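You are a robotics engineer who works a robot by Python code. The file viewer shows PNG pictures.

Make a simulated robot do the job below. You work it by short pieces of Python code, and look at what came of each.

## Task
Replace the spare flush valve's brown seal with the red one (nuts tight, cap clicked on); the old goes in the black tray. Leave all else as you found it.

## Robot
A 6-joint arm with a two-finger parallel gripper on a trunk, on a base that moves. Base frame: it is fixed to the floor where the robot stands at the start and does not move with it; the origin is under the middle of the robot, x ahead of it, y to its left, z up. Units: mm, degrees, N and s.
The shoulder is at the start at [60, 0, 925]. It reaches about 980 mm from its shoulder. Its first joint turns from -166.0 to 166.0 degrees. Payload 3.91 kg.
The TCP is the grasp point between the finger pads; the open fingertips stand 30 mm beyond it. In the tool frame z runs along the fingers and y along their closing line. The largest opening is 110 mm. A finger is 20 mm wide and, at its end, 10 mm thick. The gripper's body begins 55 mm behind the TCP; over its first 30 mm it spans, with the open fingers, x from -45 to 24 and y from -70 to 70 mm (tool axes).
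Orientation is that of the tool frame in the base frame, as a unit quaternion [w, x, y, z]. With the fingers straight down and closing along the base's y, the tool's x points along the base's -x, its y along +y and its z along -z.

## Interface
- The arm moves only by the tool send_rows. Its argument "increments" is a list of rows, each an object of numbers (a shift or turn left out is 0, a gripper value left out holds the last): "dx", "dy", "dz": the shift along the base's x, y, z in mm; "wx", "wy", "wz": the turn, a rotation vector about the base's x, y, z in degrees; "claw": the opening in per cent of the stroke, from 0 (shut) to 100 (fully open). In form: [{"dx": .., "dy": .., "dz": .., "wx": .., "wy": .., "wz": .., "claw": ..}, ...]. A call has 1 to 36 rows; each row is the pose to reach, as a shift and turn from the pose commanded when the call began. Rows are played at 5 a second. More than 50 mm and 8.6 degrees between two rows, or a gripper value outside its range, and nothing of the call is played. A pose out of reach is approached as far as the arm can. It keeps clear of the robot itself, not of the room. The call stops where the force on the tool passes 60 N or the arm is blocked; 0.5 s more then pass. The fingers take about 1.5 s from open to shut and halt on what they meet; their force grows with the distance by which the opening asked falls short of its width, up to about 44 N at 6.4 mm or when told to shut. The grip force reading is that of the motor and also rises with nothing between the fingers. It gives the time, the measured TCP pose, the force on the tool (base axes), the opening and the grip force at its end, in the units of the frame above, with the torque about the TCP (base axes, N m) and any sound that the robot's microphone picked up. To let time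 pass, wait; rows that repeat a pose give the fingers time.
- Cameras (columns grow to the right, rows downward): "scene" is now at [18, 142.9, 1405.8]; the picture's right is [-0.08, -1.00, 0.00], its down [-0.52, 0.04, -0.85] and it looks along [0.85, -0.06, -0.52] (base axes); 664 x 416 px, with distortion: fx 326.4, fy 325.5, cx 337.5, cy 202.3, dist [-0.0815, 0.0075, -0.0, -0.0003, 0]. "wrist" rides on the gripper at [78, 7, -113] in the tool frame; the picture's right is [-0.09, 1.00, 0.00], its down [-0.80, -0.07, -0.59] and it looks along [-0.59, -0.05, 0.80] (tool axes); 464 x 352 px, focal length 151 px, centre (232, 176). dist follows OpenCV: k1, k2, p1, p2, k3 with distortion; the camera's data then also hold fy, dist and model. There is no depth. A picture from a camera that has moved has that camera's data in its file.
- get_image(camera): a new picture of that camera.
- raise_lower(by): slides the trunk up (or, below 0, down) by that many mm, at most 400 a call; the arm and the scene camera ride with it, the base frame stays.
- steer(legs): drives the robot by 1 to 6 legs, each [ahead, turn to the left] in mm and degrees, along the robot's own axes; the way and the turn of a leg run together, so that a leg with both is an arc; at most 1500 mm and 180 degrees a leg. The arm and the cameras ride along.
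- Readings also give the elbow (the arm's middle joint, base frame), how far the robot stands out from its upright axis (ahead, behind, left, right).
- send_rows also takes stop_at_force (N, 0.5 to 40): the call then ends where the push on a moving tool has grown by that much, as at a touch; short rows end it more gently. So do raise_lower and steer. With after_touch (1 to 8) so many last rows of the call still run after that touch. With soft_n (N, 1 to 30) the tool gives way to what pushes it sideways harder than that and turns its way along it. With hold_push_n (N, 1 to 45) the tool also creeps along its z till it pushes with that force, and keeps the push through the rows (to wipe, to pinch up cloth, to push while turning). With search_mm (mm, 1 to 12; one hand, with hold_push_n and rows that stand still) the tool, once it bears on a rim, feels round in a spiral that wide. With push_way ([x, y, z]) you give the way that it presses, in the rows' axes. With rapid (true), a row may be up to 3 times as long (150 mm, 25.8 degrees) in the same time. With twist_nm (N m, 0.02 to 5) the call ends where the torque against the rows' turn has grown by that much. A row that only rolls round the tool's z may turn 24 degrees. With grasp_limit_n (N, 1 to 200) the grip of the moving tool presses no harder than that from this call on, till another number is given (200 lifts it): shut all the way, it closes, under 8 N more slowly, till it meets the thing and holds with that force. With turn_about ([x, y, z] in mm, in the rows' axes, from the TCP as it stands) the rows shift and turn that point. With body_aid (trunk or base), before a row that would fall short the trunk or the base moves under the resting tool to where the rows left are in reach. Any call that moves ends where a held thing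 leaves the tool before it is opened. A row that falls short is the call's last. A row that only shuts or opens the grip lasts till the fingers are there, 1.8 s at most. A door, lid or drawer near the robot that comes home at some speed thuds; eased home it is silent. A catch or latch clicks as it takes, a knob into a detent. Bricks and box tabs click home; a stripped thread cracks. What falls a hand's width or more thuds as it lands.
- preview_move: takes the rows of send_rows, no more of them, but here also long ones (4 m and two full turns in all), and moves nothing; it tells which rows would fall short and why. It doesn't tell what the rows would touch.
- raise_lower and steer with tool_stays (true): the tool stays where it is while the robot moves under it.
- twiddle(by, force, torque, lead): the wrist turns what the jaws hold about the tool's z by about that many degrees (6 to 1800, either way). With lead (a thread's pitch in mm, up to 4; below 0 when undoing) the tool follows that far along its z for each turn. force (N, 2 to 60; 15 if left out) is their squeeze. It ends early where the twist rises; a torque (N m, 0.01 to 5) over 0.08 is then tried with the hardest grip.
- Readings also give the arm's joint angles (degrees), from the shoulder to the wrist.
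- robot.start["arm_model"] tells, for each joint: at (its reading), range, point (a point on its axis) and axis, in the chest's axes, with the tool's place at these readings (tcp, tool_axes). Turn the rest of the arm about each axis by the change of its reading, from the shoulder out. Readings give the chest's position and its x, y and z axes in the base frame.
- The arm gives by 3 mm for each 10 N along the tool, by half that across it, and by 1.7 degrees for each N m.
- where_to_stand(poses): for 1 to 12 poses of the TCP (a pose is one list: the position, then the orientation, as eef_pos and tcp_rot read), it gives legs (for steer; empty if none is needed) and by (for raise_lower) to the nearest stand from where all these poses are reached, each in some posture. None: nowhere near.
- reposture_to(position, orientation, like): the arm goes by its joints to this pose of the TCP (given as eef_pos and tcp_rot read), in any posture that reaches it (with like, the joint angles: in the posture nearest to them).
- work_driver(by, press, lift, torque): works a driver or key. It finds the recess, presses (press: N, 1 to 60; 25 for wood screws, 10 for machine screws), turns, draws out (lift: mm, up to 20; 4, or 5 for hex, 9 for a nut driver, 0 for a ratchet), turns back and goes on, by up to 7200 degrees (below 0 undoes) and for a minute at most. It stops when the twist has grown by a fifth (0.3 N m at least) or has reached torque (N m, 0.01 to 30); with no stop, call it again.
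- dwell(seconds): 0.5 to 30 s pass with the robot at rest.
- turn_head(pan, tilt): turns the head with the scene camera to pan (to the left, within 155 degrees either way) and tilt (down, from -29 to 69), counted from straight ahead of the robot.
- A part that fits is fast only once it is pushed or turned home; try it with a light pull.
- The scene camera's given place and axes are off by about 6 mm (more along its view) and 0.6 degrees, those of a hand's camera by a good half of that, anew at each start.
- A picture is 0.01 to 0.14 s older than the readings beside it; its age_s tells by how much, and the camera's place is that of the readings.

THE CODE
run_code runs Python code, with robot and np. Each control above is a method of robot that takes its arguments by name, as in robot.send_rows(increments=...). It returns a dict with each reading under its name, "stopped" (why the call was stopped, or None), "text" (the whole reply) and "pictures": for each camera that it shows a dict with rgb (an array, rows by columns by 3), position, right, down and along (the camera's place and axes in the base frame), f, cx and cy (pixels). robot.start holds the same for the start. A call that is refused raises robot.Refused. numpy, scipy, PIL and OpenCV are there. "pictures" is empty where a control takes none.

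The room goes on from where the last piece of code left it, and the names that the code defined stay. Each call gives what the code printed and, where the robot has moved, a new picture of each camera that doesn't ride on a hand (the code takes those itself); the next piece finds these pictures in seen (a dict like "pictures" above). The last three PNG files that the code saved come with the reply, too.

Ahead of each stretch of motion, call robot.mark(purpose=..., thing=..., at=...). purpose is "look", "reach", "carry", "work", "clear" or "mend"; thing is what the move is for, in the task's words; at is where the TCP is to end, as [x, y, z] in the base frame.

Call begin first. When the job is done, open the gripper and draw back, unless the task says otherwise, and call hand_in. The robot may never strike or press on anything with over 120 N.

Request:
begin()

```text
The code runs in /workdir/runs/start0.
time_s: 0.0
eef_pos: [438.3, -45.7, 1060.3]
tcp_rot: [0.0, 0.0, 1.0, 0.0]
contact_force: [0.4, 0.3, 0.8]
moment: [0.02, 0.01, -0.02]
width: 109.9
gripper_force: 0.0
joint angles: [7.0, -3.5, 0.0, 108.7, 0.0, 74.8, -7.0]
elbow: [75.4, -5.1, 1326.3]
trunk travel left (down, up): [-350.0, 260.0]
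robot x, y, heading: [0.5, 0.4, -0.0]
stands out: [483.0, 260.0, 263.0, 263.0]
chest position: [-0.2, -0.3, 925.5]
chest axes: [[1.0, 0.0, -0.0001], [0.0, 1.0, 0.0], [0.0001, 0.0, 1.0]]
head pan, tilt: [-4.4, 31.6]
at 0 s; pictures: scene
```

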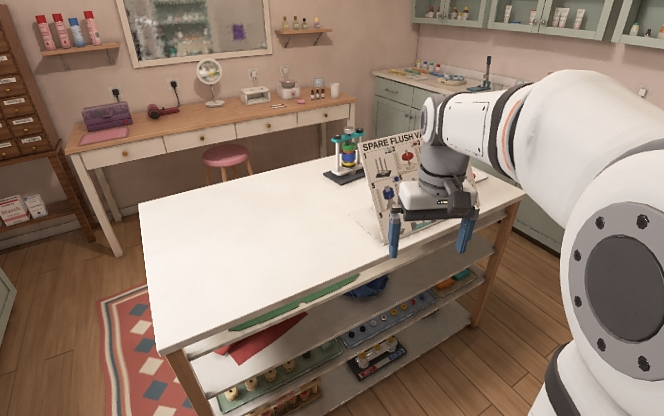

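```python
from PIL import Image
import cv2, json
print(robot.start.keys())
for k,v in robot.start.items():
    if k not in('pictures',): print(k,':',v)
def save(p,name,scale=1,crop=None):
    im=p['rgb'] if isinstance(p,dict) else p
    if crop: im=im[crop[1]:crop[3],crop[0]:crop[2]]
    im=Image.fromarray(np.asarray(im).astype(np.uint8))
    if scale!=1: im=im.resize((int(im.width*scale),int(im.height*scale)),Image.LANCZOS)
    im.save(name)
s=robot.get_image(camera='scene')
print(s.keys())
p=s['pictures']['scene']
print({k:v for k,v in p.items() if k!='rgb'})
save(p,'s0.png',5,(310,100,530,270))
w=robot.get_image(camera='wrist')['pictures']['wrist']
print({k:v for k,v in w.items() if k!='rgb'})
save(w,'w0.png',2)
```

```text
dict_keys(['stopped', 'text', 'time_s', 'eef_pos', 'tcp_rot', 'contact_force', 'moment', 'width', 'gripper_force', 'joint angles', 'elbow', 'trunk travel left (down, up)', 'robot x, y, heading', 'stands out', 'chest position', 'chest axes', 'head pan, tilt', 'pictures', 'arm_model'])
stopped : None
text : time_s: 0.0
eef_pos: [438.3, -45.7, 1060.3]
tcp_rot: [0.0, 0.0, 1.0, 0.0]
contact_force: [0.4, 0.3, 0.8]
moment: [0.02, 0.01, -0.02]
width: 109.9
gripper_force: 0.0
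joint angles: [7.0, -3.5, 0.0, 108.7, 0.0, 74.8, -7.0]
elbow: [75.4, -5.1, 1326.3]
trunk travel left (down, up): [-350.0, 260.0]
robot x, y, heading: [0.5, 0.4, -0.0]
stands out: [483.0, 260.0, 263.0, 263.0]
chest position: [-0.2, -0.3, 925.5]
chest axes: [[1.0, 0.0, -0.0001], [0.0, 1.0, 0.0], [0.0001, 0.0, 1.0]]
head pan, tilt: [-4.4, 31.6]
time_s : 0.0
eef_pos : [438.3, -45.7, 1060.3]
tcp_rot : [0.0, 0.0, 1.0, 0.0]
contact_force : [0.4, 0.3, 0.8]
moment : [0.02, 0.01, -0.02]
width : 109.9
gripper_force : 0.0
joint angles : [7.0, -3.5, 0.0, 108.7, 0.0, 74.8, -7.0]
elbow : [75.4, -5.1, 1326.3]
trunk travel left (down, up) : [-350.0, 260.0]
robot x, y, heading : [0.5, 0.4, -0.0]
stands out : [483.0, 260.0, 263.0, 263.0]
chest position : [-0.2, -0.3, 925.5]
chest axes : [[1.0, 0.0, -0.0001], [0.0, 1.0, 0.0], [0.0001, 0.0, 1.0]]
head pan, tilt : [-4.4, 31.6]
arm_model : {'at': [7.01, -3.47, 0.0, 108.71, 0.0, 74.76, -7.0], 'range': [[-164.0, 164.0], [-84.0, 118.0], [0.0, 0.0], [2.0, 147.0], [-164.0, 164.0], [-115.0, 115.0], [-172.0, 172.0]], 'point': [[60.0, 0.0, -159.8], [60.0, 0.0, 0.2], [52.7, 0.9, 119.9], [73.3, -1.7, 401.7], [196.6, -16.8, 407.1], [437.5, -46.4, 340.9], [437.5, -46.4, 270.9]], 'axis': [[0.0001, 0.0, -1.0], [0.122, 0.9925, 0.0], [0.0, 0.0, 0.0], [0.122, 0.9925, 0.0], [0.9576, -0.1177, -0.2628], [0.122, 0.9925, 0.0], [0.0, 0.0, -1.0]], 'slides': [False, False, False, False, False, False, False], 'tcp': [437.5, -46.4, 135.9], 'tool_axes': [[-1.0, 0.0, 0.0], [0.0, 1.0, 0.0], [0.0, 0.0, -1.0]]}
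dict_keys(['stopped', 'text', 'taken', 'pictures'])
{'position': array([  18. ,  142.9, 1405.8]), 'right': array([-0.076 , -0.9971,  0.    ]), 'down': array([-0.5231,  0.0399, -0.8514]), 'along': array([ 0.8489, -0.0648, -0.5246]), 'f': 326.4, 'cx': 337.5, 'cy': 202.3, 'fy': 325.5, 'dist': array([-0.0815,  0.0075, -0.    , -0.0003,  0.    ]), 'model': 'radial', 'age_s': 0.027}
{'position': array([ 359.8,  -39.5, 1172.6]), 'right': array([ 8.750e-02,  9.961e-01, -4.000e-04]), 'down': array([ 0.8003, -0.07  ,  0.5955]), 'along': array([ 0.5933, -0.0524, -0.8034]), 'f': 150.8, 'cx': 232.0, 'cy': 176.0, 'age_s': 0.03}
at 0 s; pictures: s0.png, w0.png
```

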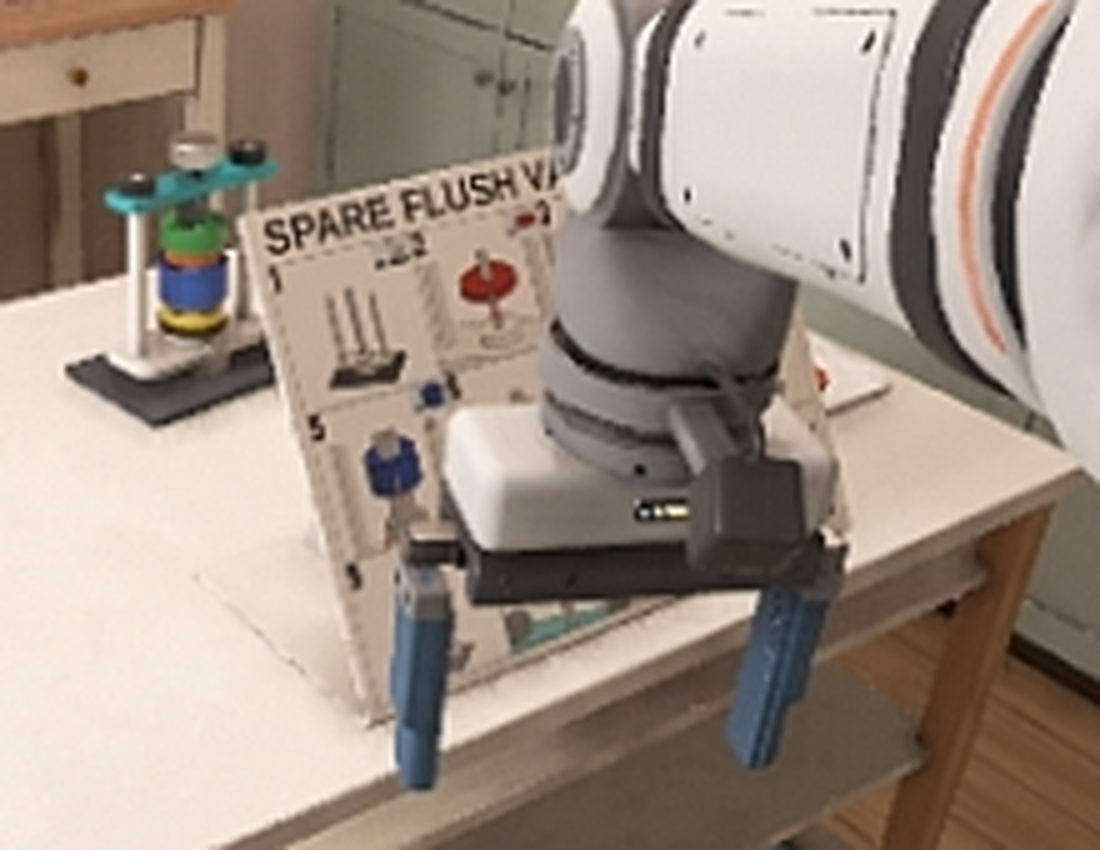

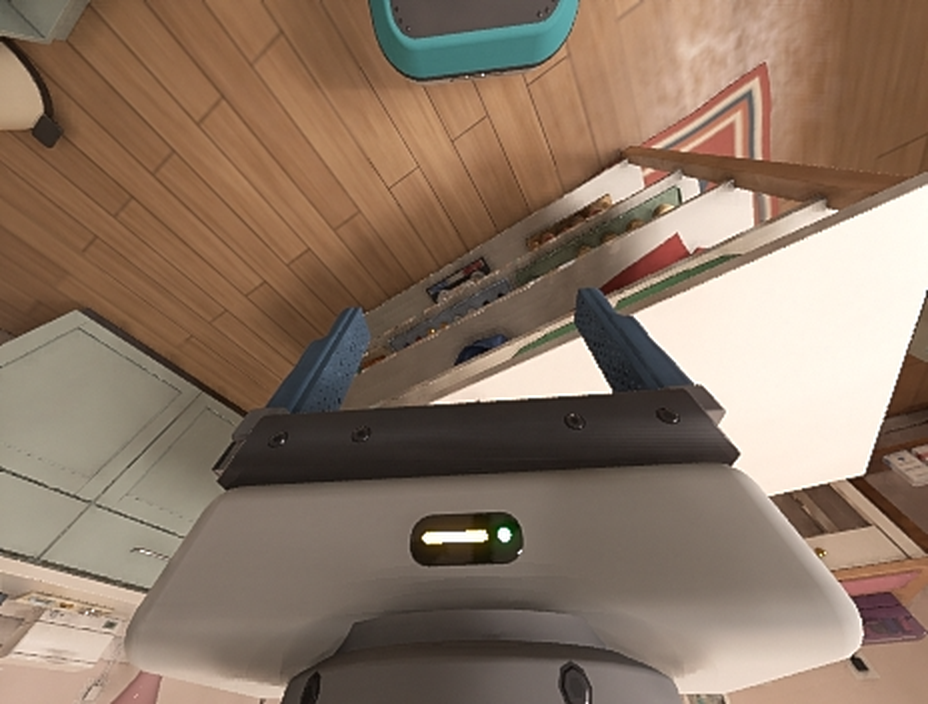

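```python
from scipy.spatial.transform import Rotation as Rot
def ray(p,u,v):
    fx=p['f'];fy=p.get('fy',fx)
    if 'dist' in p:
        K=np.array([[fx,0,p['cx']],[0,fy,p['cy']],[0,0,1.]])
        x,y=cv2.undistortPointsIter(np.array([[[u,v]]],float),K,np.array(p['dist'],float),None,None,(3,100,1e-9))[0,0]
    else: x,y=(u-p['cx'])/fx,(v-p['cy'])/fy
    d=np.array(p['along'])+x*np.array(p['right'])+y*np.array(p['down'])
    return np.array(p['position'],float),d/np.linalg.norm(d)
def onz(p,u,v,z):
    o,d=ray(p,u,v); return o+d*(z-o[2])/d[2]
def proj(p,X):
    X=np.atleast_2d(np.array(X,float))-np.array(p['position'])
    c=np.stack([X@p['right'],X@p['down'],X@p['along']],1)
    x=c[:,0]/c[:,2];y=c[:,1]/c[:,2]
    if 'dist' in p:
        k1,k2,p1,p2,k3=p['dist'];r2=x*x+y*y;f=1+k1*r2+k2*r2*r2+k3*r2**3
        x,y=x*f+2*p1*x*y+p2*(r2+2*x*x),y*f+p1*(r2+2*y*y)+2*p2*x*y
    return np.stack([p['cx']+p['f']*x,p['cy']+p.get('fy',p['f'])*y],1).squeeze()
def tri(*obs):
    A=np.zeros((3,3));b=np.zeros(3);R=[]
    for p,u,v in obs:
        o,d=ray(p,u,v);M=np.eye(3)-np.outer(d,d);A+=M;b+=M@o;R.append((o,M))
    X=np.linalg.solve(A,b)
    return X,[round(float(np.linalg.norm(M@(X-o))),1) for o,M in R]
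np.set_printoptions(precision=2,suppress=True,linewidth=150)
S0=p;W0=w
print(tri((S0,139,203),(W0,433.5,237.5)))
for z in (750,800,850,900):
    print(z,[onz(S0,*q,z) for q in [(157,350),(139,203),(526,193),(341,183),(384,244)]])
print(onz(W0,313,76,0))
save(S0,'s0.png',2)
```

```text
(array([1043.76,  785.21,  802.53]), [0.1, 0.1])
750 [array([473.57, 517.36, 750.  ]), array([1133.33,  841.24,  750.  ]), array([1093.27, -721.78,  750.  ]), array([1234.03,   35.2 ,  750.  ]), array([815.31, -66.22, 750.  ])]
800 [array([438.84, 488.81, 800.  ]), array([1048.29,  788.  ,  800.  ]), array([1011.29, -655.85,  800.  ]), array([1141.31,   43.41,  800.  ]), array([754.52, -50.28, 800.  ])]
850 [array([404.1 , 460.26, 850.  ]), array([963.26, 734.76, 850.  ]), array([ 929.31, -589.93,  850.  ]), array([1048.6 ,   51.62,  850.  ]), array([693.73, -34.33, 850.  ])]
900 [array([369.37, 431.71, 900.  ]), array([878.22, 681.51, 900.  ]), array([ 847.33, -524.  ,  900.  ]), array([955.89,  59.83, 900.  ]), array([632.94, -18.39, 900.  ])]
[467.03 478.12   0.  ]
at 0 s; pictures: s0.png
```

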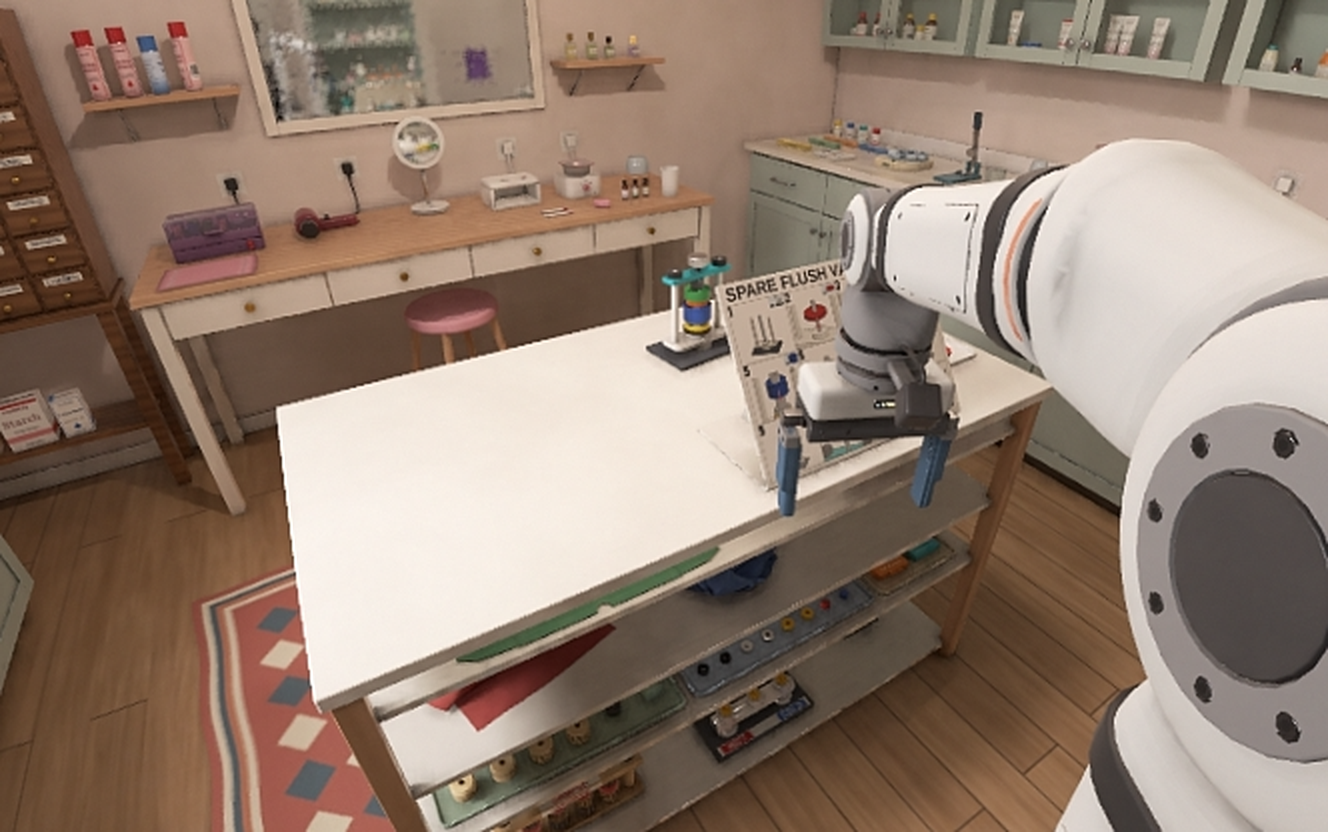

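```python
T0=np.array([438,488,0.]);Tu=np.array([0.4475,-0.8943,0]);Tv=np.array([0.8943,0.4475,0])
def tf(X): X=np.array(X,float)-T0; return np.array([X@Tu,X@Tv,X[2]])
def ft(u,v,z=0): return T0+u*Tu+v*Tv+np.array([0,0,z])
print('robot',tf([0,0,0]))
for n,(P,u,v,z) in dict(valveL=(S0,323,174,805),valveN=(S0,341,184,802),cardL=(S0,384,244,802),cardR=(S0,479,207,802),cardback=(S0,349,215,802),tray=(S0,487,177,802),red=(S0,474,176,810),
  cab1=(S0,513,229,0),cab2=(S0,558,256,0),legR=(S0,474,327,0),dresL=(S0,119,256,0),dresL2=(S0,118,221,0),drawers=(S0,94,241,0),stool=(S0,226,155,480),leftcab=(S0,12,290,0),cabcorner=(S0,373,72,900),cabtop=(S0,445,93,900),dresR=(S0,356,100,780),dresLL=(S0,65,152,780),
  wc1=(W0,122,205,0),wc2=(W0,39,155,0),wc3=(W0,0,173,0),chair=(W0,24,66,0),c2=(W0,30,20,0)).items():
    X=onz(P,u,v,z);print(n,X,tf(X))
```

```text
robot [ 240.41 -610.08    0.  ]
valveL [1215.27  110.97  805.  ] [685.01 526.39 805.  ]
valveN [1129.42   44.44  802.  ] [706.09 419.84 802.  ]
cardL [752.09 -49.64 802.  ] [621.36  40.29 802.  ]
cardR [ 926.07 -423.11  802.  ] [1033.22   28.76  802.  ]
cardback [911.86  36.41 802.  ] [615.91 221.69 802.  ]
tray [1146.96 -561.23  802.  ] [1255.59  164.49  802.  ]
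red [1144.16 -501.15  810.  ] [1200.61  188.88  810.  ]
cab1 [ 1816.96 -1298.66     0.  ] [2214.9   433.67    0.  ]
cab2 [ 1495.49 -1450.51     0.  ] [2206.84   78.23    0.  ]
legR [1015.7  -638.25   -0.  ] [1265.73   12.64   -0.  ]
dresL [1719.6  1477.51    0.  ] [-311.41 1588.94    0.  ]
dresL2 [2145.31 1692.62    0.  ] [-313.27 2065.91    0.  ]
drawers [1896.63 1749.9     0.  ] [-475.78 1869.15    0.  ]
stool [2224.28  777.29  480.  ] [ 540.65 1726.93  480.  ]
leftcab [1423.42 2027.44    0.  ] [-935.74 1570.16    0.  ]
cabcorner [2995.85 -397.48  900.  ] [1936.52 1891.23  900.  ]
cabtop [2191.04 -752.7   900.  ] [1894.04 1012.53  900.  ]
dresR [2499.97 -187.43  780.  ] [1526.77 1541.76  780.  ]
dresLL [1649.82 1469.38  780.  ] [-335.35 1522.9   780.  ]
wc1 [ 1523.53 -1388.98     0.  ] [2164.36  130.84    0.  ]
wc2 [  849.41 -1783.54     0.  ] [2215.55 -648.59    0.  ]
wc3 [  997.12 -2318.78     0.  ] [2760.31 -756.01    0.  ]
chair [  254.44 -1342.93     0.  ] [1555.26 -983.49    0.  ]
c2 [   69.06 -1125.65     0.  ] [ 1277.98 -1052.05     0.  ]
at 0 s; pictures: none, as the robot has not moved
```

```python
def st(r,keys=('stopped','time_s','eef_pos','tcp_rot','contact_force','moment','width','gripper_force','joint angles')):
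    print({k:r.get(k) for k in keys})
def pic(c='scene'): return robot.get_image(camera=c)['pictures'][c]
robot.mark(purpose='look',thing='instruction card of the spare flush valve',at=list(ft(1266,-415,1060)))
r=robot.steer(legs=[[481,-63.4],[190,0]]);print(r['text'])
r=robot.turn_head(pan=90,tilt=45);print(r['text'])
S1=pic();print({k:v for k,v in S1.items() if k!='rgb'})
save(S1,'s1.png',2)
```

```text
time_s: 5.2
eef_pos: [610.8, -818.5, 1061.3]
tcp_rot: [0.0, 0.539, 0.842, -0.001]
contact_force: [0.3, -0.7, 0.2]
moment: [-0.01, 0.0, -0.01]
width: 109.9
gripper_force: 0.1
joint angles: [7.1, -3.5, 0.0, 108.7, 0.0, 74.8, -7.1]
elbow: [498.2, -471.0, 1326.3]
trunk travel left (down, up): [-350.0, 260.0]
robot x, y, heading: [467.3, -399.4, -65.1]
stands out: [482.0, 260.0, 263.0, 263.0]
chest position: [469.0, -400.2, 925.8]
chest axes: [[0.4188, -0.9081, 0.0002], [0.9081, 0.4188, -0.0001], [0.0, 0.0002, 1.0]]
head pan, tilt: [-4.4, 31.6]
cut short: leg 1
time_s: 7.3
eef_pos: [610.9, -818.8, 1061.2]
tcp_rot: [0.0, 0.539, 0.842, -0.001]
contact_force: [0.0, 0.7, 0.7]
moment: [-0.03, -0.01, 0.0]
width: 109.9
gripper_force: 0.0
joint angles: [7.1, -3.5, 0.0, 108.7, 0.0, 74.7, -7.1]
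elbow: [498.2, -471.0, 1326.3]
trunk travel left (down, up): [-350.0, 260.0]
robot x, y, heading: [467.3, -399.4, -65.1]
stands out: [482.0, 260.0, 263.0, 263.0]
chest position: [469.0, -400.5, 925.8]
chest axes: [[0.4189, -0.908, 0.0], [0.908, 0.4189, 0.0], [0.0, 0.0, 1.0]]
head pan, tilt: [89.9, 45.1]
{'position': array([ 651.2, -233.1, 1384.6]), 'right': array([ 0.42, -0.91,  0.  ]), 'down': array([-0.64, -0.3 , -0.71]), 'along': array([ 0.64,  0.29, -0.71]), 'f': 326.4, 'cx': 337.5, 'cy': 202.3, 'fy': 325.5, 'dist': array([-0.08,  0.01, -0.  , -0.  ,  0.  ]), 'model': 'radial', 'age_s': 0.029}
at 7 s; pictures: scene, s1.png
```

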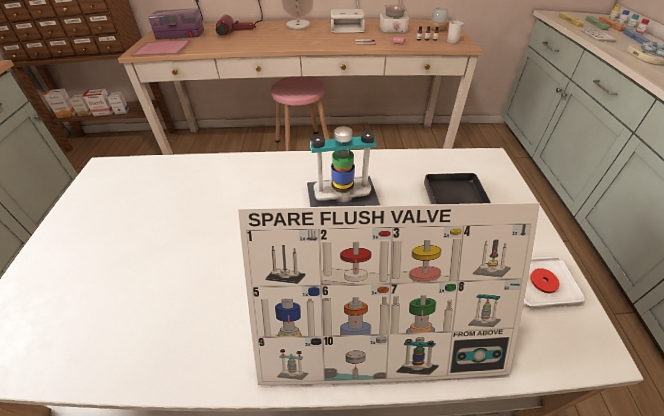

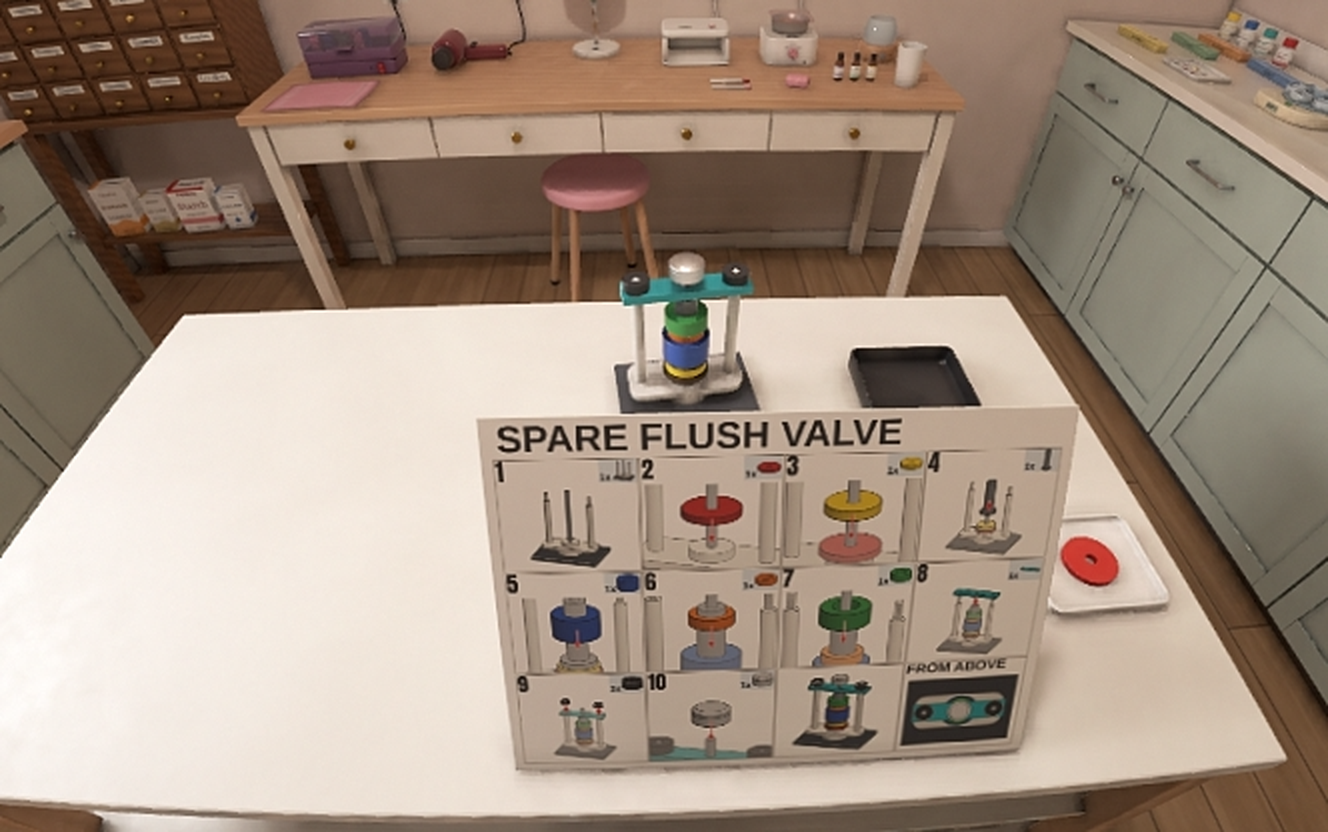

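```python
save(S1,'c1.png',5,(240,205,540,390))
save(S1,'c2.png',10,(295,118,395,212))
print(tf([467.3,-399.4,0]))
for q in [(92,158),(503,148),(643,380),(0,400),(258,384),(511,375)]:
    print(q,tf(onz(S1,*q,802)))
print(tri((S0,139,203),(S1,92,158)),tri((S0,526,193),(S1,643,380)),tri((S0,349,129),(S1,343,131)),tri((S0,358,143),(S1,238.5,209.5)))
```

```text
[ 806.71 -370.91    0.  ]
(92, 158) [  7.58 668.43 802.  ]
(503, 148) [1283.12  671.07  802.  ]
(643, 380) [1279.55   -9.23  802.  ]
(0, 400) [169.39  -8.6  802.  ]
(258, 384) [614.3   28.36 802.  ]
(511, 375) [1041.1    22.83  802.  ]
(array([1040.17,  782.47,  802.85]), [1.9, 1.9]) (array([1000.68, -652.45,  806.64]), [4.3, 4.3]) (array([1205.92,    8.5 ,  996.83]), [0.0, 0.0]) (array([ 872.88,   18.24, 1067.53]), [3.0, 3.0])
at 7 s; pictures: c1.png, c2.png
```

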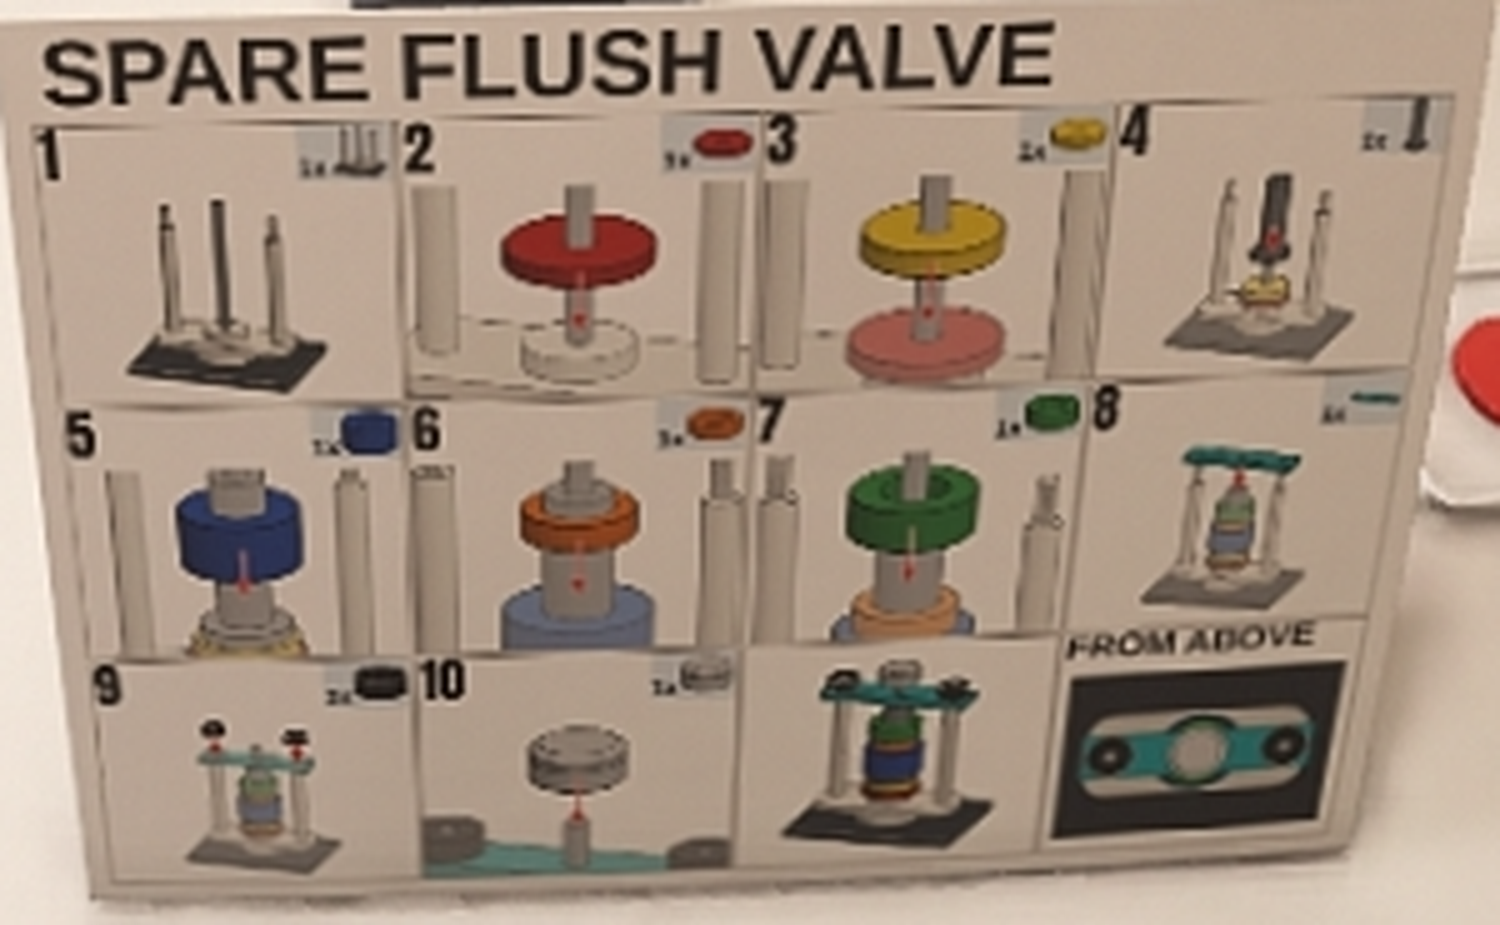

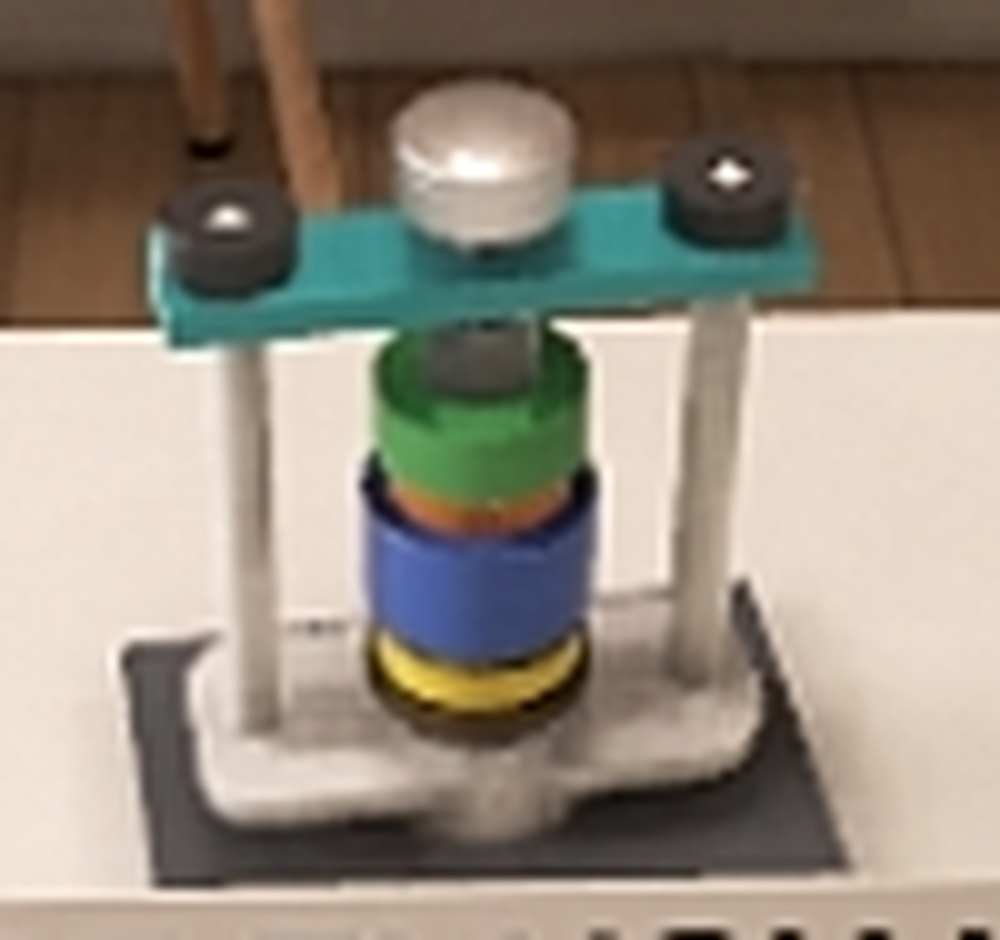

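```python
def s0(x,y): return (S0,310+x/5-0.5,100+y/5-0.5)
def s1(x,y): return (S1,295+x/10-0.5,118+y/10-0.5)
for n,a,b in [('nutL',s0(138,180),s1(228,217)),('nutR',s0(247,147),s1(730,175)),('cap',s0(195,142),s1(485,135)),('plateFL',s0(66,368),s1(122,648))]:
    X,e=tri(a,b);print(n,X,tf(X),e)
for n,q,z in [('cab',(505,122),0),('cab',(590,245),0),('cab',(655,330),0),('stoolleg',(277,142),0),('stoolleg',(316,133),0),('stool',(298,92),500),('dresleg',(428,126),0),('dresleg',(195,132),0),('dresfront',(481,52),780),('dresfront',(120,60),780),('ctop',(533,11),900),('ctop',(664,97),900),
   ('bt',(426,174),825),('bt',(476,173),825),('bt',(490,203),825),('red',(544.5,280),812),('wt',(561,258),815),('wt',(584,301),815),('wt',(528,305),815)]:
    print(n,tf(onz(S1,*q,z)))
print(tf([872.88,18.24,1067.53]))
```

```text
nutL [1174.39   55.62  982.8 ] [716.21 465.06 982.8 ] [0.9, 0.9]
nutR [1238.09  -35.68  982.76] [826.37 481.18 982.76] [2.8, 2.8]
cap [1205.71    9.25  999.26] [771.7  472.32 999.26] [2.3, 2.3]
plateFL [1205.24  111.47  812.84] [680.07 517.65 812.84] [1.5, 1.5]
cab [2199.27 2139.99    0.  ]
cab [2178.59  865.52    0.  ]
cab [2228.15  362.41    0.  ]
stoolleg [ 360.4  1895.57    0.  ]
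stoolleg [ 647.56 2004.54    0.  ]
stool [ 568.77 1675.75  500.  ]
dresleg [1533.34 2081.8     0.  ]
dresleg [-302.39 2065.64    0.  ]
dresfront [1541.07 1548.62  780.  ]
dresfront [-319.18 1541.45  780.  ]
ctop [1972.11 1921.48  900.  ]
ctop [1955.66  850.85  900.  ]
bt [998.97 525.12 825.  ]
bt [1137.68  525.74  825.  ]
bt [1134.21  410.96  825.  ]
red [1179.49  197.27  812.  ]
wt [1241.76  247.28  815.  ]
wt [1237.83  143.03  815.  ]
wt [1117.45  143.06  815.  ]
[ 614.72  178.7  1067.53]
at 7 s; pictures: none, as the robot has not moved
```

```python
from scipy.optimize import least_squares
AM=robot.start['arm_model']
q0=np.array(AM['at']);AX=np.array(AM['axis']);PT=np.array(AM['point']);RNG=np.array(AM['range'])
JI=[0,1,3,4,5,6]
def fk(q,pts=False):
    R=np.eye(3);t=np.zeros(3);P=[]
    for i in JI:
        P.append(R@PT[i]+t)
        a=AX[i]/np.linalg.norm(AX[i]);Ri=Rot.from_rotvec(a*np.radians(q[i]-q0[i])).as_matrix()
        t=t+R@(PT[i]-Ri@PT[i]);R=R@Ri
    X=R@np.array(AM['tcp'])+t;Rt=R@np.array(AM['tool_axes']).T
    return (X,Rt,P) if pts else (X,Rt)
def ik(X,Rt,seed,lim=True):
    def full(x): q=np.zeros(7);q[JI]=x;return q
    def f(x):
        a,b=fk(full(x));return np.r_[a-X,200*Rot.from_matrix(b@Rt.T).as_rotvec()]
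    x0=np.array(seed,float)[JI]
    if lim:
        x0=np.clip(x0,RNG[JI,0]+.1,RNG[JI,1]-.1);s=least_squares(f,x0,bounds=(RNG[JI,0],RNG[JI,1]),max_nfev=60)
    else: s=least_squares(f,x0,max_nfev=60)
    return full(s.x),np.linalg.norm(s.fun)
def Rz(a): return Rot.from_euler('z',a,degrees=True).as_matrix()
def Rdown(yaw):   # fingers down, camera on the side opposite to heading 'yaw'
    return Rz(yaw)@np.diag([-1.,1,-1])
def Rslant(yaw,pitch,top=True): # fingers point along heading yaw, pitch below horizontal
    c,s=np.cos(np.radians(pitch)),np.sin(np.radians(pitch))
    z=np.array([c,0,-s]);x=np.array([s,0,c])*(1 if top else -1)
    return Rz(yaw)@np.stack([x,np.cross(z,x),z],1)
TA=np.degrees(np.arctan2(Tu[1],Tu[0]));print(TA)
def test(u,v,h,zc,verbose=True):
    C=np.array([u,v,zc]);Rb=Rz(h)
    out=[]
    for n,X,R,seed in [('cap',[772,472,1000],Rdown(-81.6),[0,20,0,90,0,70,0]),
        ('seal',[772-3,472+19,860],Rslant(-81.6,40),None),('sealup',[769,491,1030],Rslant(-81.6,40),None),
        ('tray',[1068,490,830],Rslant(-70,40),None),('red',[1175,215,830],Rslant(-81.6,40),None)]:
        Xc=Rb.T@(np.array(X)-C);Rc=Rb.T@R
        a=-np.degrees(np.arctan2(Xc[1],Xc[0]-60))
        sols=[]
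        for sd in ([seed] if seed else [[0,20,0,100,40,-30,140],[0,20,0,100,-40,-30,-140],[0,20,0,100,40,30,140],[0,20,0,100,-40,30,-140],[0,20,0,100,140,30,40],[0,20,0,100,-140,30,-40]]):
            sd=list(sd);sd[0]=a;q,e=ik(Xc,Rc,sd)
            if e<1 and not any(np.abs(q-s).max()<2 for s in sols): sols.append(q)
        print('  ',n,[list(np.round(s[JI]).astype(int).tolist()) for s in sols])
for u,v,h,zc in [(900,1000,-180,1000),(1000,1000,-180,1000),(700,1000,-90,1000),(950,1000,-130,1000),(950,1000,-130,900)]:
    print(u,v,h,zc);test(u,v,h,zc)
print(tri((S0,373,72),(S1,533,11)),tf(tri((S0,373,72),(S1,533,11))[0]))
```

```text
-63.417012664275695
900 1000 -180 1000
   cap [[-83, 23, 96, 0, 61, -16]]
   seal [[-75, 28, 135, 148, 35, 12], [-75, 28, 135, -32, -35, -168]]
   sealup [[-75, 6, 129, 97, 18, 67], [-75, 6, 129, -83, -18, -113]]
   tray []
   red [[-116, 64, 60, 116, -15, 75], [-116, 64, 60, -64, 15, -105]]
1000 1000 -180 1000
   cap [[-72, 26, 92, 0, 62, -26]]
   seal [[-61, 31, 129, 127, 35, 22], [-61, 31, 129, -53, -35, -158]]
   sealup [[-61, 10, 123, 84, 28, 71], [-61, 10, 123, -96, -28, -109]]
   tray []
   red [[-109, 59, 73, 85, -8, 102], [-109, 59, 73, -95, 8, -78]]
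700 1000 -90 1000
   cap [[-9, 15, 108, 0, 57, 0]]
   seal []
   sealup []
   tray [[-46, 37, 122, 39, -33, 164], [-46, 37, 122, -141, 33, -16]]
   red [[-38, 69, 51, 121, -27, 76], [-38, 69, 51, -59, 27, -104]]
950 1000 -130 1000
   cap [[-24, 19, 102, 0, 59, -25]]
   seal [[-12, 27, 138, 133, 39, 14], [-12, 27, 138, -47, -39, -165]]
   sealup [[-12, 3, 132, 88, 27, 67], [-12, 3, 132, -92, -27, -113]]
   tray []
   red [[-62, 54, 82, 64, -12, 125], [-62, 54, 82, -116, 12, -55]]
950 1000 -130 900
   cap [[-24, 15, 93, 0, 73, -25]]
   seal [[-12, 12, 136, 111, 29, 41], [-12, 12, 136, -69, -29, -139]]
   sealup [[-12, -5, 123, 59, 32, 100], [-12, -5, 123, -121, -32, -80]]
   tray []
   red [[-62, 46, 81, 111, -11, 78], [-62, 46, 81, -69, 11, -102]]
(array([3150.14, -424.86,  875.59]), [1.9, 1.9]) [2030.05 2016.96  875.59]
at 7 s; pictures: none, as the robot has not moved
```

```python
save(W0,'w0.png',6,(170,0,310,60))
for z in (50,150,250):
    print(z,[onz(W0,x/2,y/2,z)[:2].round() for x,y in [(370,5),(376,40),(388,64),(412,80),(470,79),(530,71),(558,55),(573,30),(578,2)]])
```

```text
50 [array([  92., -252.]), array([ 154., -254.]), array([ 202., -233.]), array([ 240., -174.]), array([252., -14.]), array([250., 151.]), array([224., 225.]), array([181., 259.]), array([133., 265.])]
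150 [array([ 116., -233.]), array([ 172., -234.]), array([ 216., -216.]), array([ 250., -162.]), array([261., -16.]), array([260., 134.]), array([237., 201.]), array([197., 232.]), array([153., 238.])]
250 [array([ 140., -214.]), array([ 191., -215.]), array([ 230., -199.]), array([ 261., -150.]), array([271., -18.]), array([269., 117.]), array([249., 178.]), array([213., 206.]), array([173., 211.])]
at 7 s; pictures: w0.png
```

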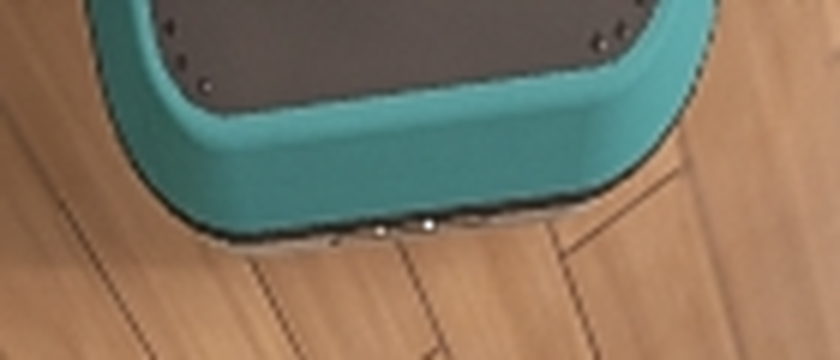

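```python
robot.mark(purpose='reach',thing='spare flush valve (drive round the table)',at=list(ft(1707,838,1060)))
r=robot.steer(legs=[[480,1.7],[589,90],[400,0]]);print(r['text'],r['stopped'])
b=r['robot x, y, heading'];print(tf([b[0],b[1],0]),b[2]-TA)
S2=pic();save(S2,'s2.png',2)
```

```text
time_s: 17.5
eef_pos: [1944.1, -686.6, 1060.3]
tcp_rot: [0.0, -0.226, 0.974, 0.0]
contact_force: [-0.6, -0.2, -0.5]
moment: [0.02, 0.01, -0.01]
width: 109.9
gripper_force: 0.1
joint angles: [7.1, -3.5, 0.0, 108.7, 0.0, 74.8, -7.1]
elbow: [1596.8, -804.5, 1325.2]
trunk travel left (down, up): [-350.0, 260.0]
robot x, y, heading: [1529.0, -832.4, 26.1]
stands out: [482.0, 260.0, 263.0, 263.0]
chest position: [1530.2, -835.8, 924.9]
chest axes: [[0.8979, 0.4402, 0.0002], [-0.4402, 0.8979, 0.0], [-0.0002, -0.0001, 1.0]]
head pan, tilt: [89.9, 45.1]
cut short: leg 2 None
[1669.06  384.8     0.  ] 89.5170126642757
at 17 s; pictures: scene, s2.png
```

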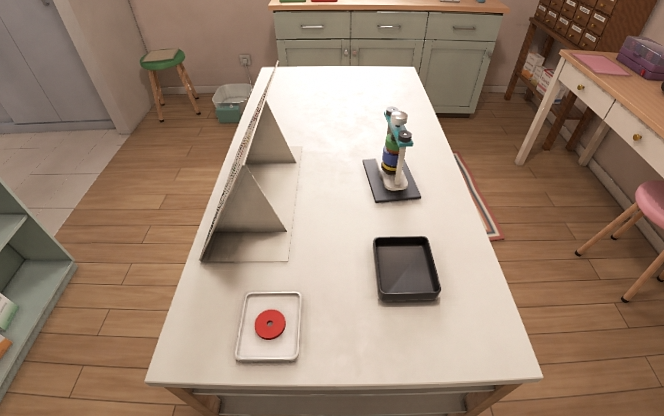

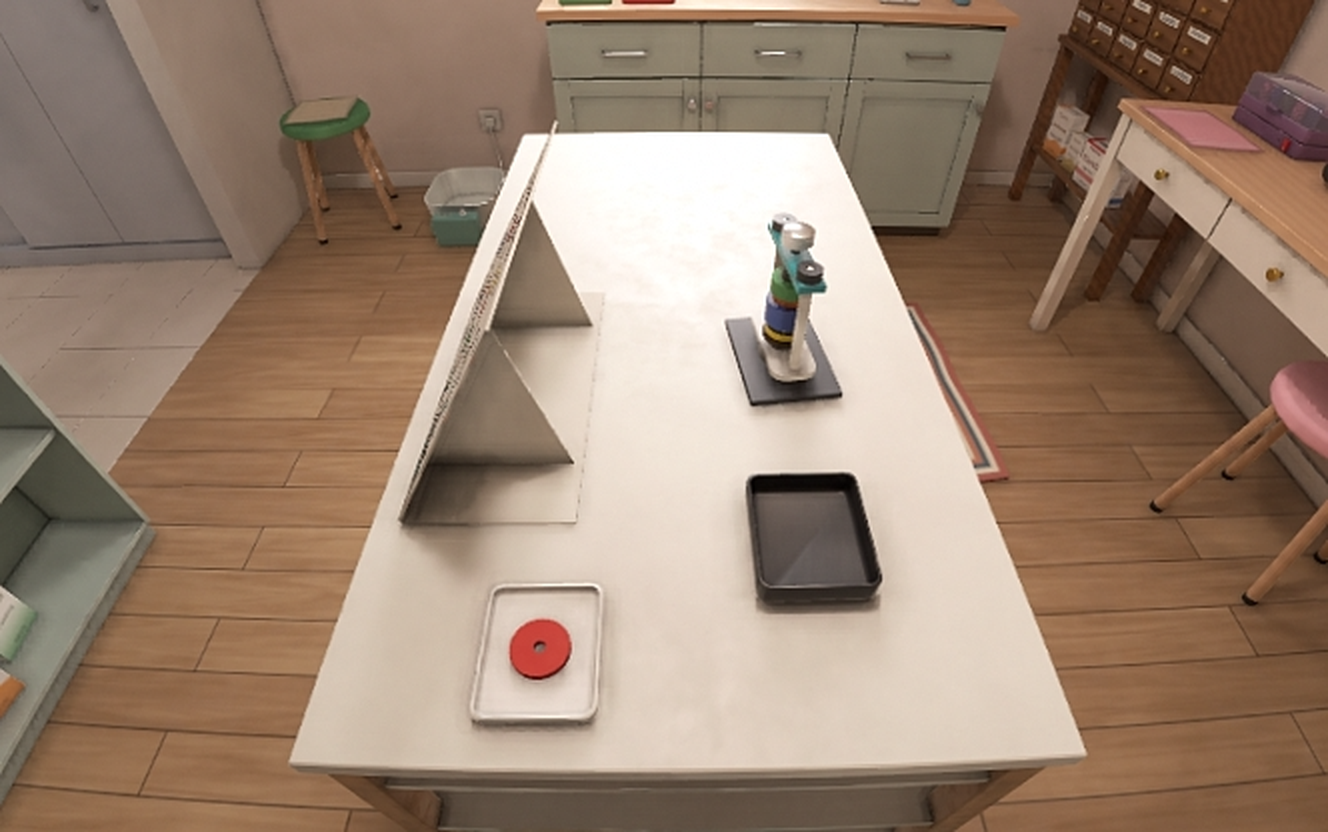

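```python
save(S2,'c1.png',9,(350,100,435,210));save(S2,'c2.png',6,(225,230,450,370))
for n,q,z in [('stoolleg',(577,255),0),('stoolleg',(624,300),0),('seat',(636,196),500),('dleg',(519,164),0),('tc',(145,382),802),('tc',(543,378),802),('tc',(414,67),802),('tc',(261,67),802)]:
    print(n,tf(onz(S2,*q,z)))
for n,a,b in [('red',(S1,544.7,279.3),(S2,269.5,323)),('cap',(S1,343,131),(S2,399,115)),('nutR',(S1,367.5,135),(S2,405,134)),('bt',(S1,426,174.5),(S2,428,237.5)),('bt',(S1,476,173.5),(S2,440,291)),('wt',(S1,583.5,301),(S2,236,359))]:
    X,e=tri(a,b);print(n,X,tf(X),e)
```

```text
stoolleg [ 469.91 1609.3     0.  ]
stoolleg [ 746.47 1719.57    0.  ]
seat [ 528.91 1578.32  500.  ]
dleg [-312.37 1599.23    0.  ]
tc [1281.75  -13.15  802.  ]
tc [1283.4   661.65  802.  ]
tc [  5.56 664.56 802.  ]
tc [ -0.32 -16.49 802.  ]
red [1136.96 -479.32  818.03] [1177.86  192.21  818.03] [3.6, 3.6]
cap [1193.41    2.21 1003.42] [ 772.49  458.17 1003.42] [2.1, 2.1]
nutR [1224.24  -42.55  987.28] [826.31 465.71 987.28] [2.2, 2.2]
bt [1341.07 -172.9   832.75] [995.17 511.86 832.75] [1.5, 1.5]
bt [1396.55 -294.11  837.28] [1128.4   507.24  837.28] [1.5, 1.5]
wt [1119.98 -558.43  812.45] [1241.01  141.62  812.45] [3.4, 3.4]
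at 17 s; pictures: c1.png, c2.png
```

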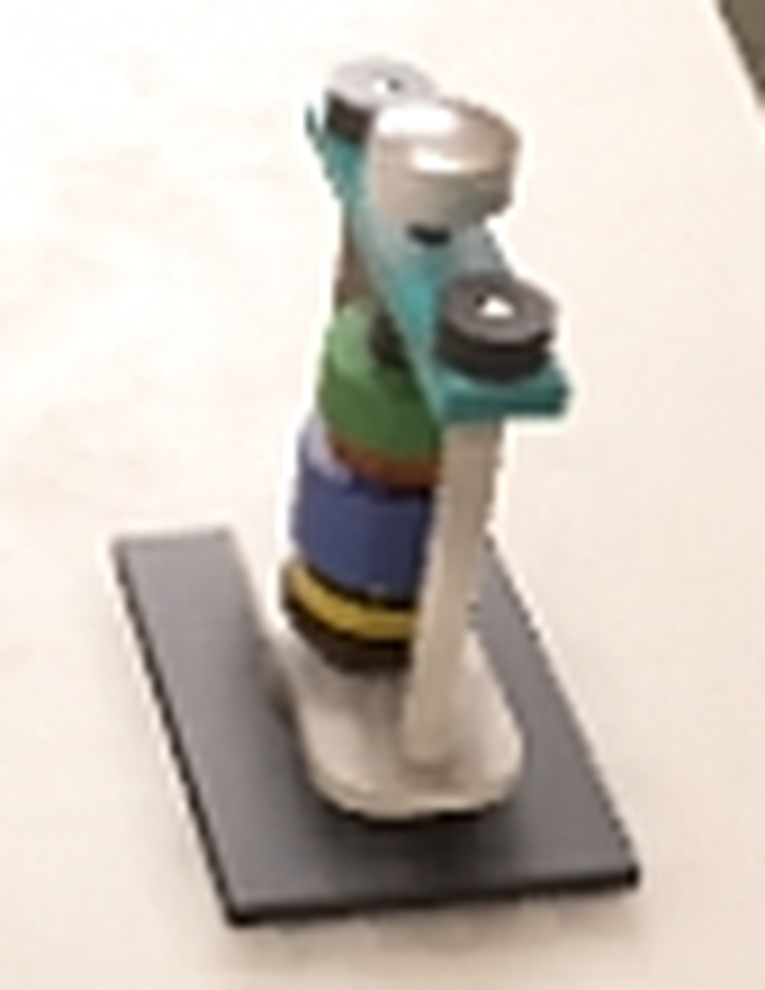

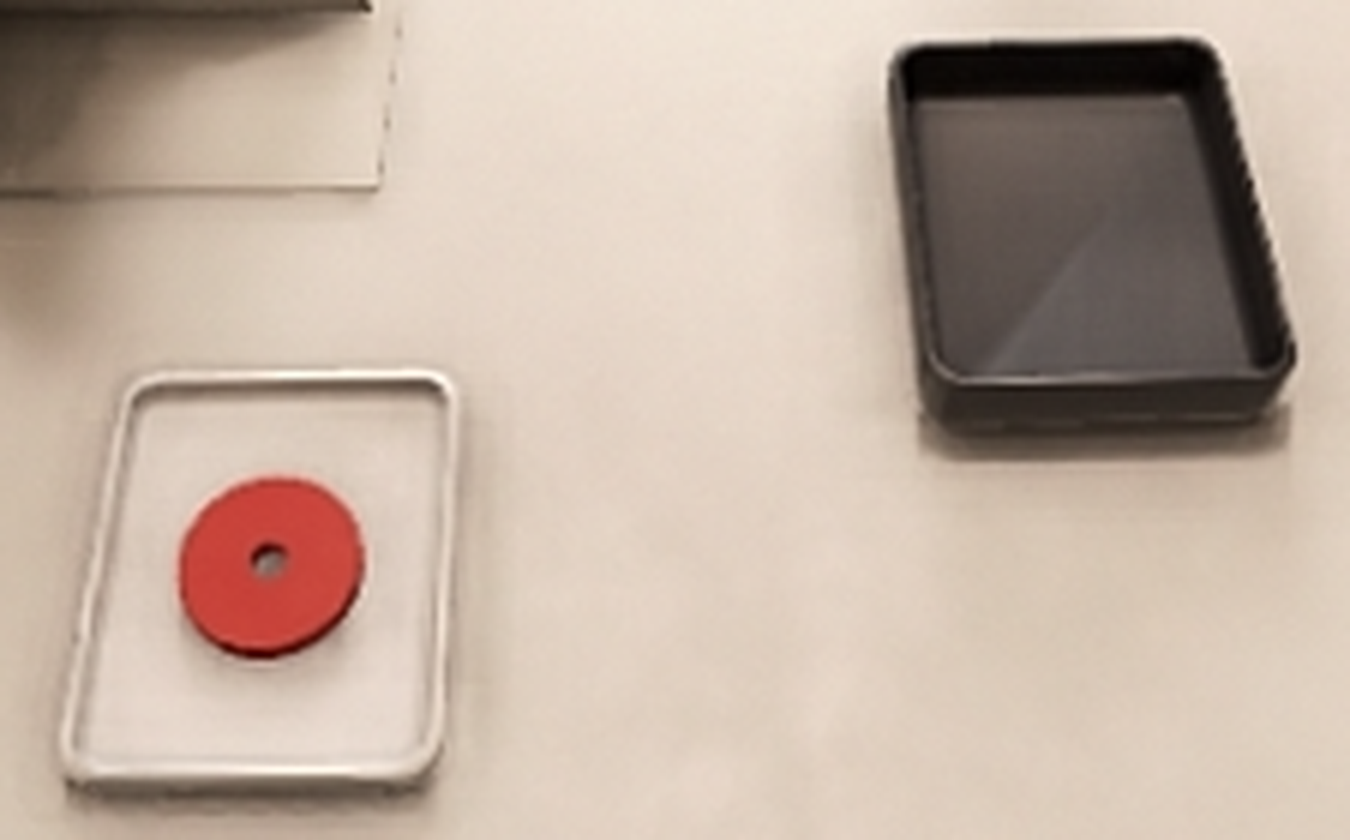

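```python
robot.mark(purpose='reach',thing='spare flush valve (drive to the far side)',at=list(ft(575,815,1060)))
r=robot.steer(legs=[[297,0],[632,90.5],[140,0],[183,35]]);print(r['text'],r['stopped'])
b=r['robot x, y, heading'];print(tf([b[0],b[1],0]),b[2]-TA)
r=robot.turn_head(pan=30,tilt=45)
S3=pic();save(S3,'s3.png',2)
W3=pic('wrist');save(W3,'w3.png',2)
```

```text
time_s: 27.0
eef_pos: [1422.5, 353.4, 1061.1]
tcp_rot: [0.0, 0.972, -0.234, 0.0]
contact_force: [0.2, -0.4, -0.8]
moment: [0.04, 0.01, 0.0]
width: 109.9
gripper_force: 0.0
joint angles: [7.0, -3.4, 0.0, 108.7, 0.0, 74.8, -7.0]
elbow: [1727.9, 149.0, 1326.9]
trunk travel left (down, up): [-350.0, 260.0]
robot x, y, heading: [1789.0, 112.7, 152.9]
stands out: [483.0, 260.0, 263.0, 263.0]
chest position: [1791.2, 113.5, 925.5]
chest axes: [[-0.8901, 0.4559, 0.0001], [-0.4559, -0.8901, -0.0001], [0.0001, -0.0001, 1.0]]
head pan, tilt: [89.9, 45.1]
cut short: leg 2 None
[ 940.2  1040.25    0.  ] 216.3170126642757
at 29 s; pictures: scene, s3.png, w3.png
```

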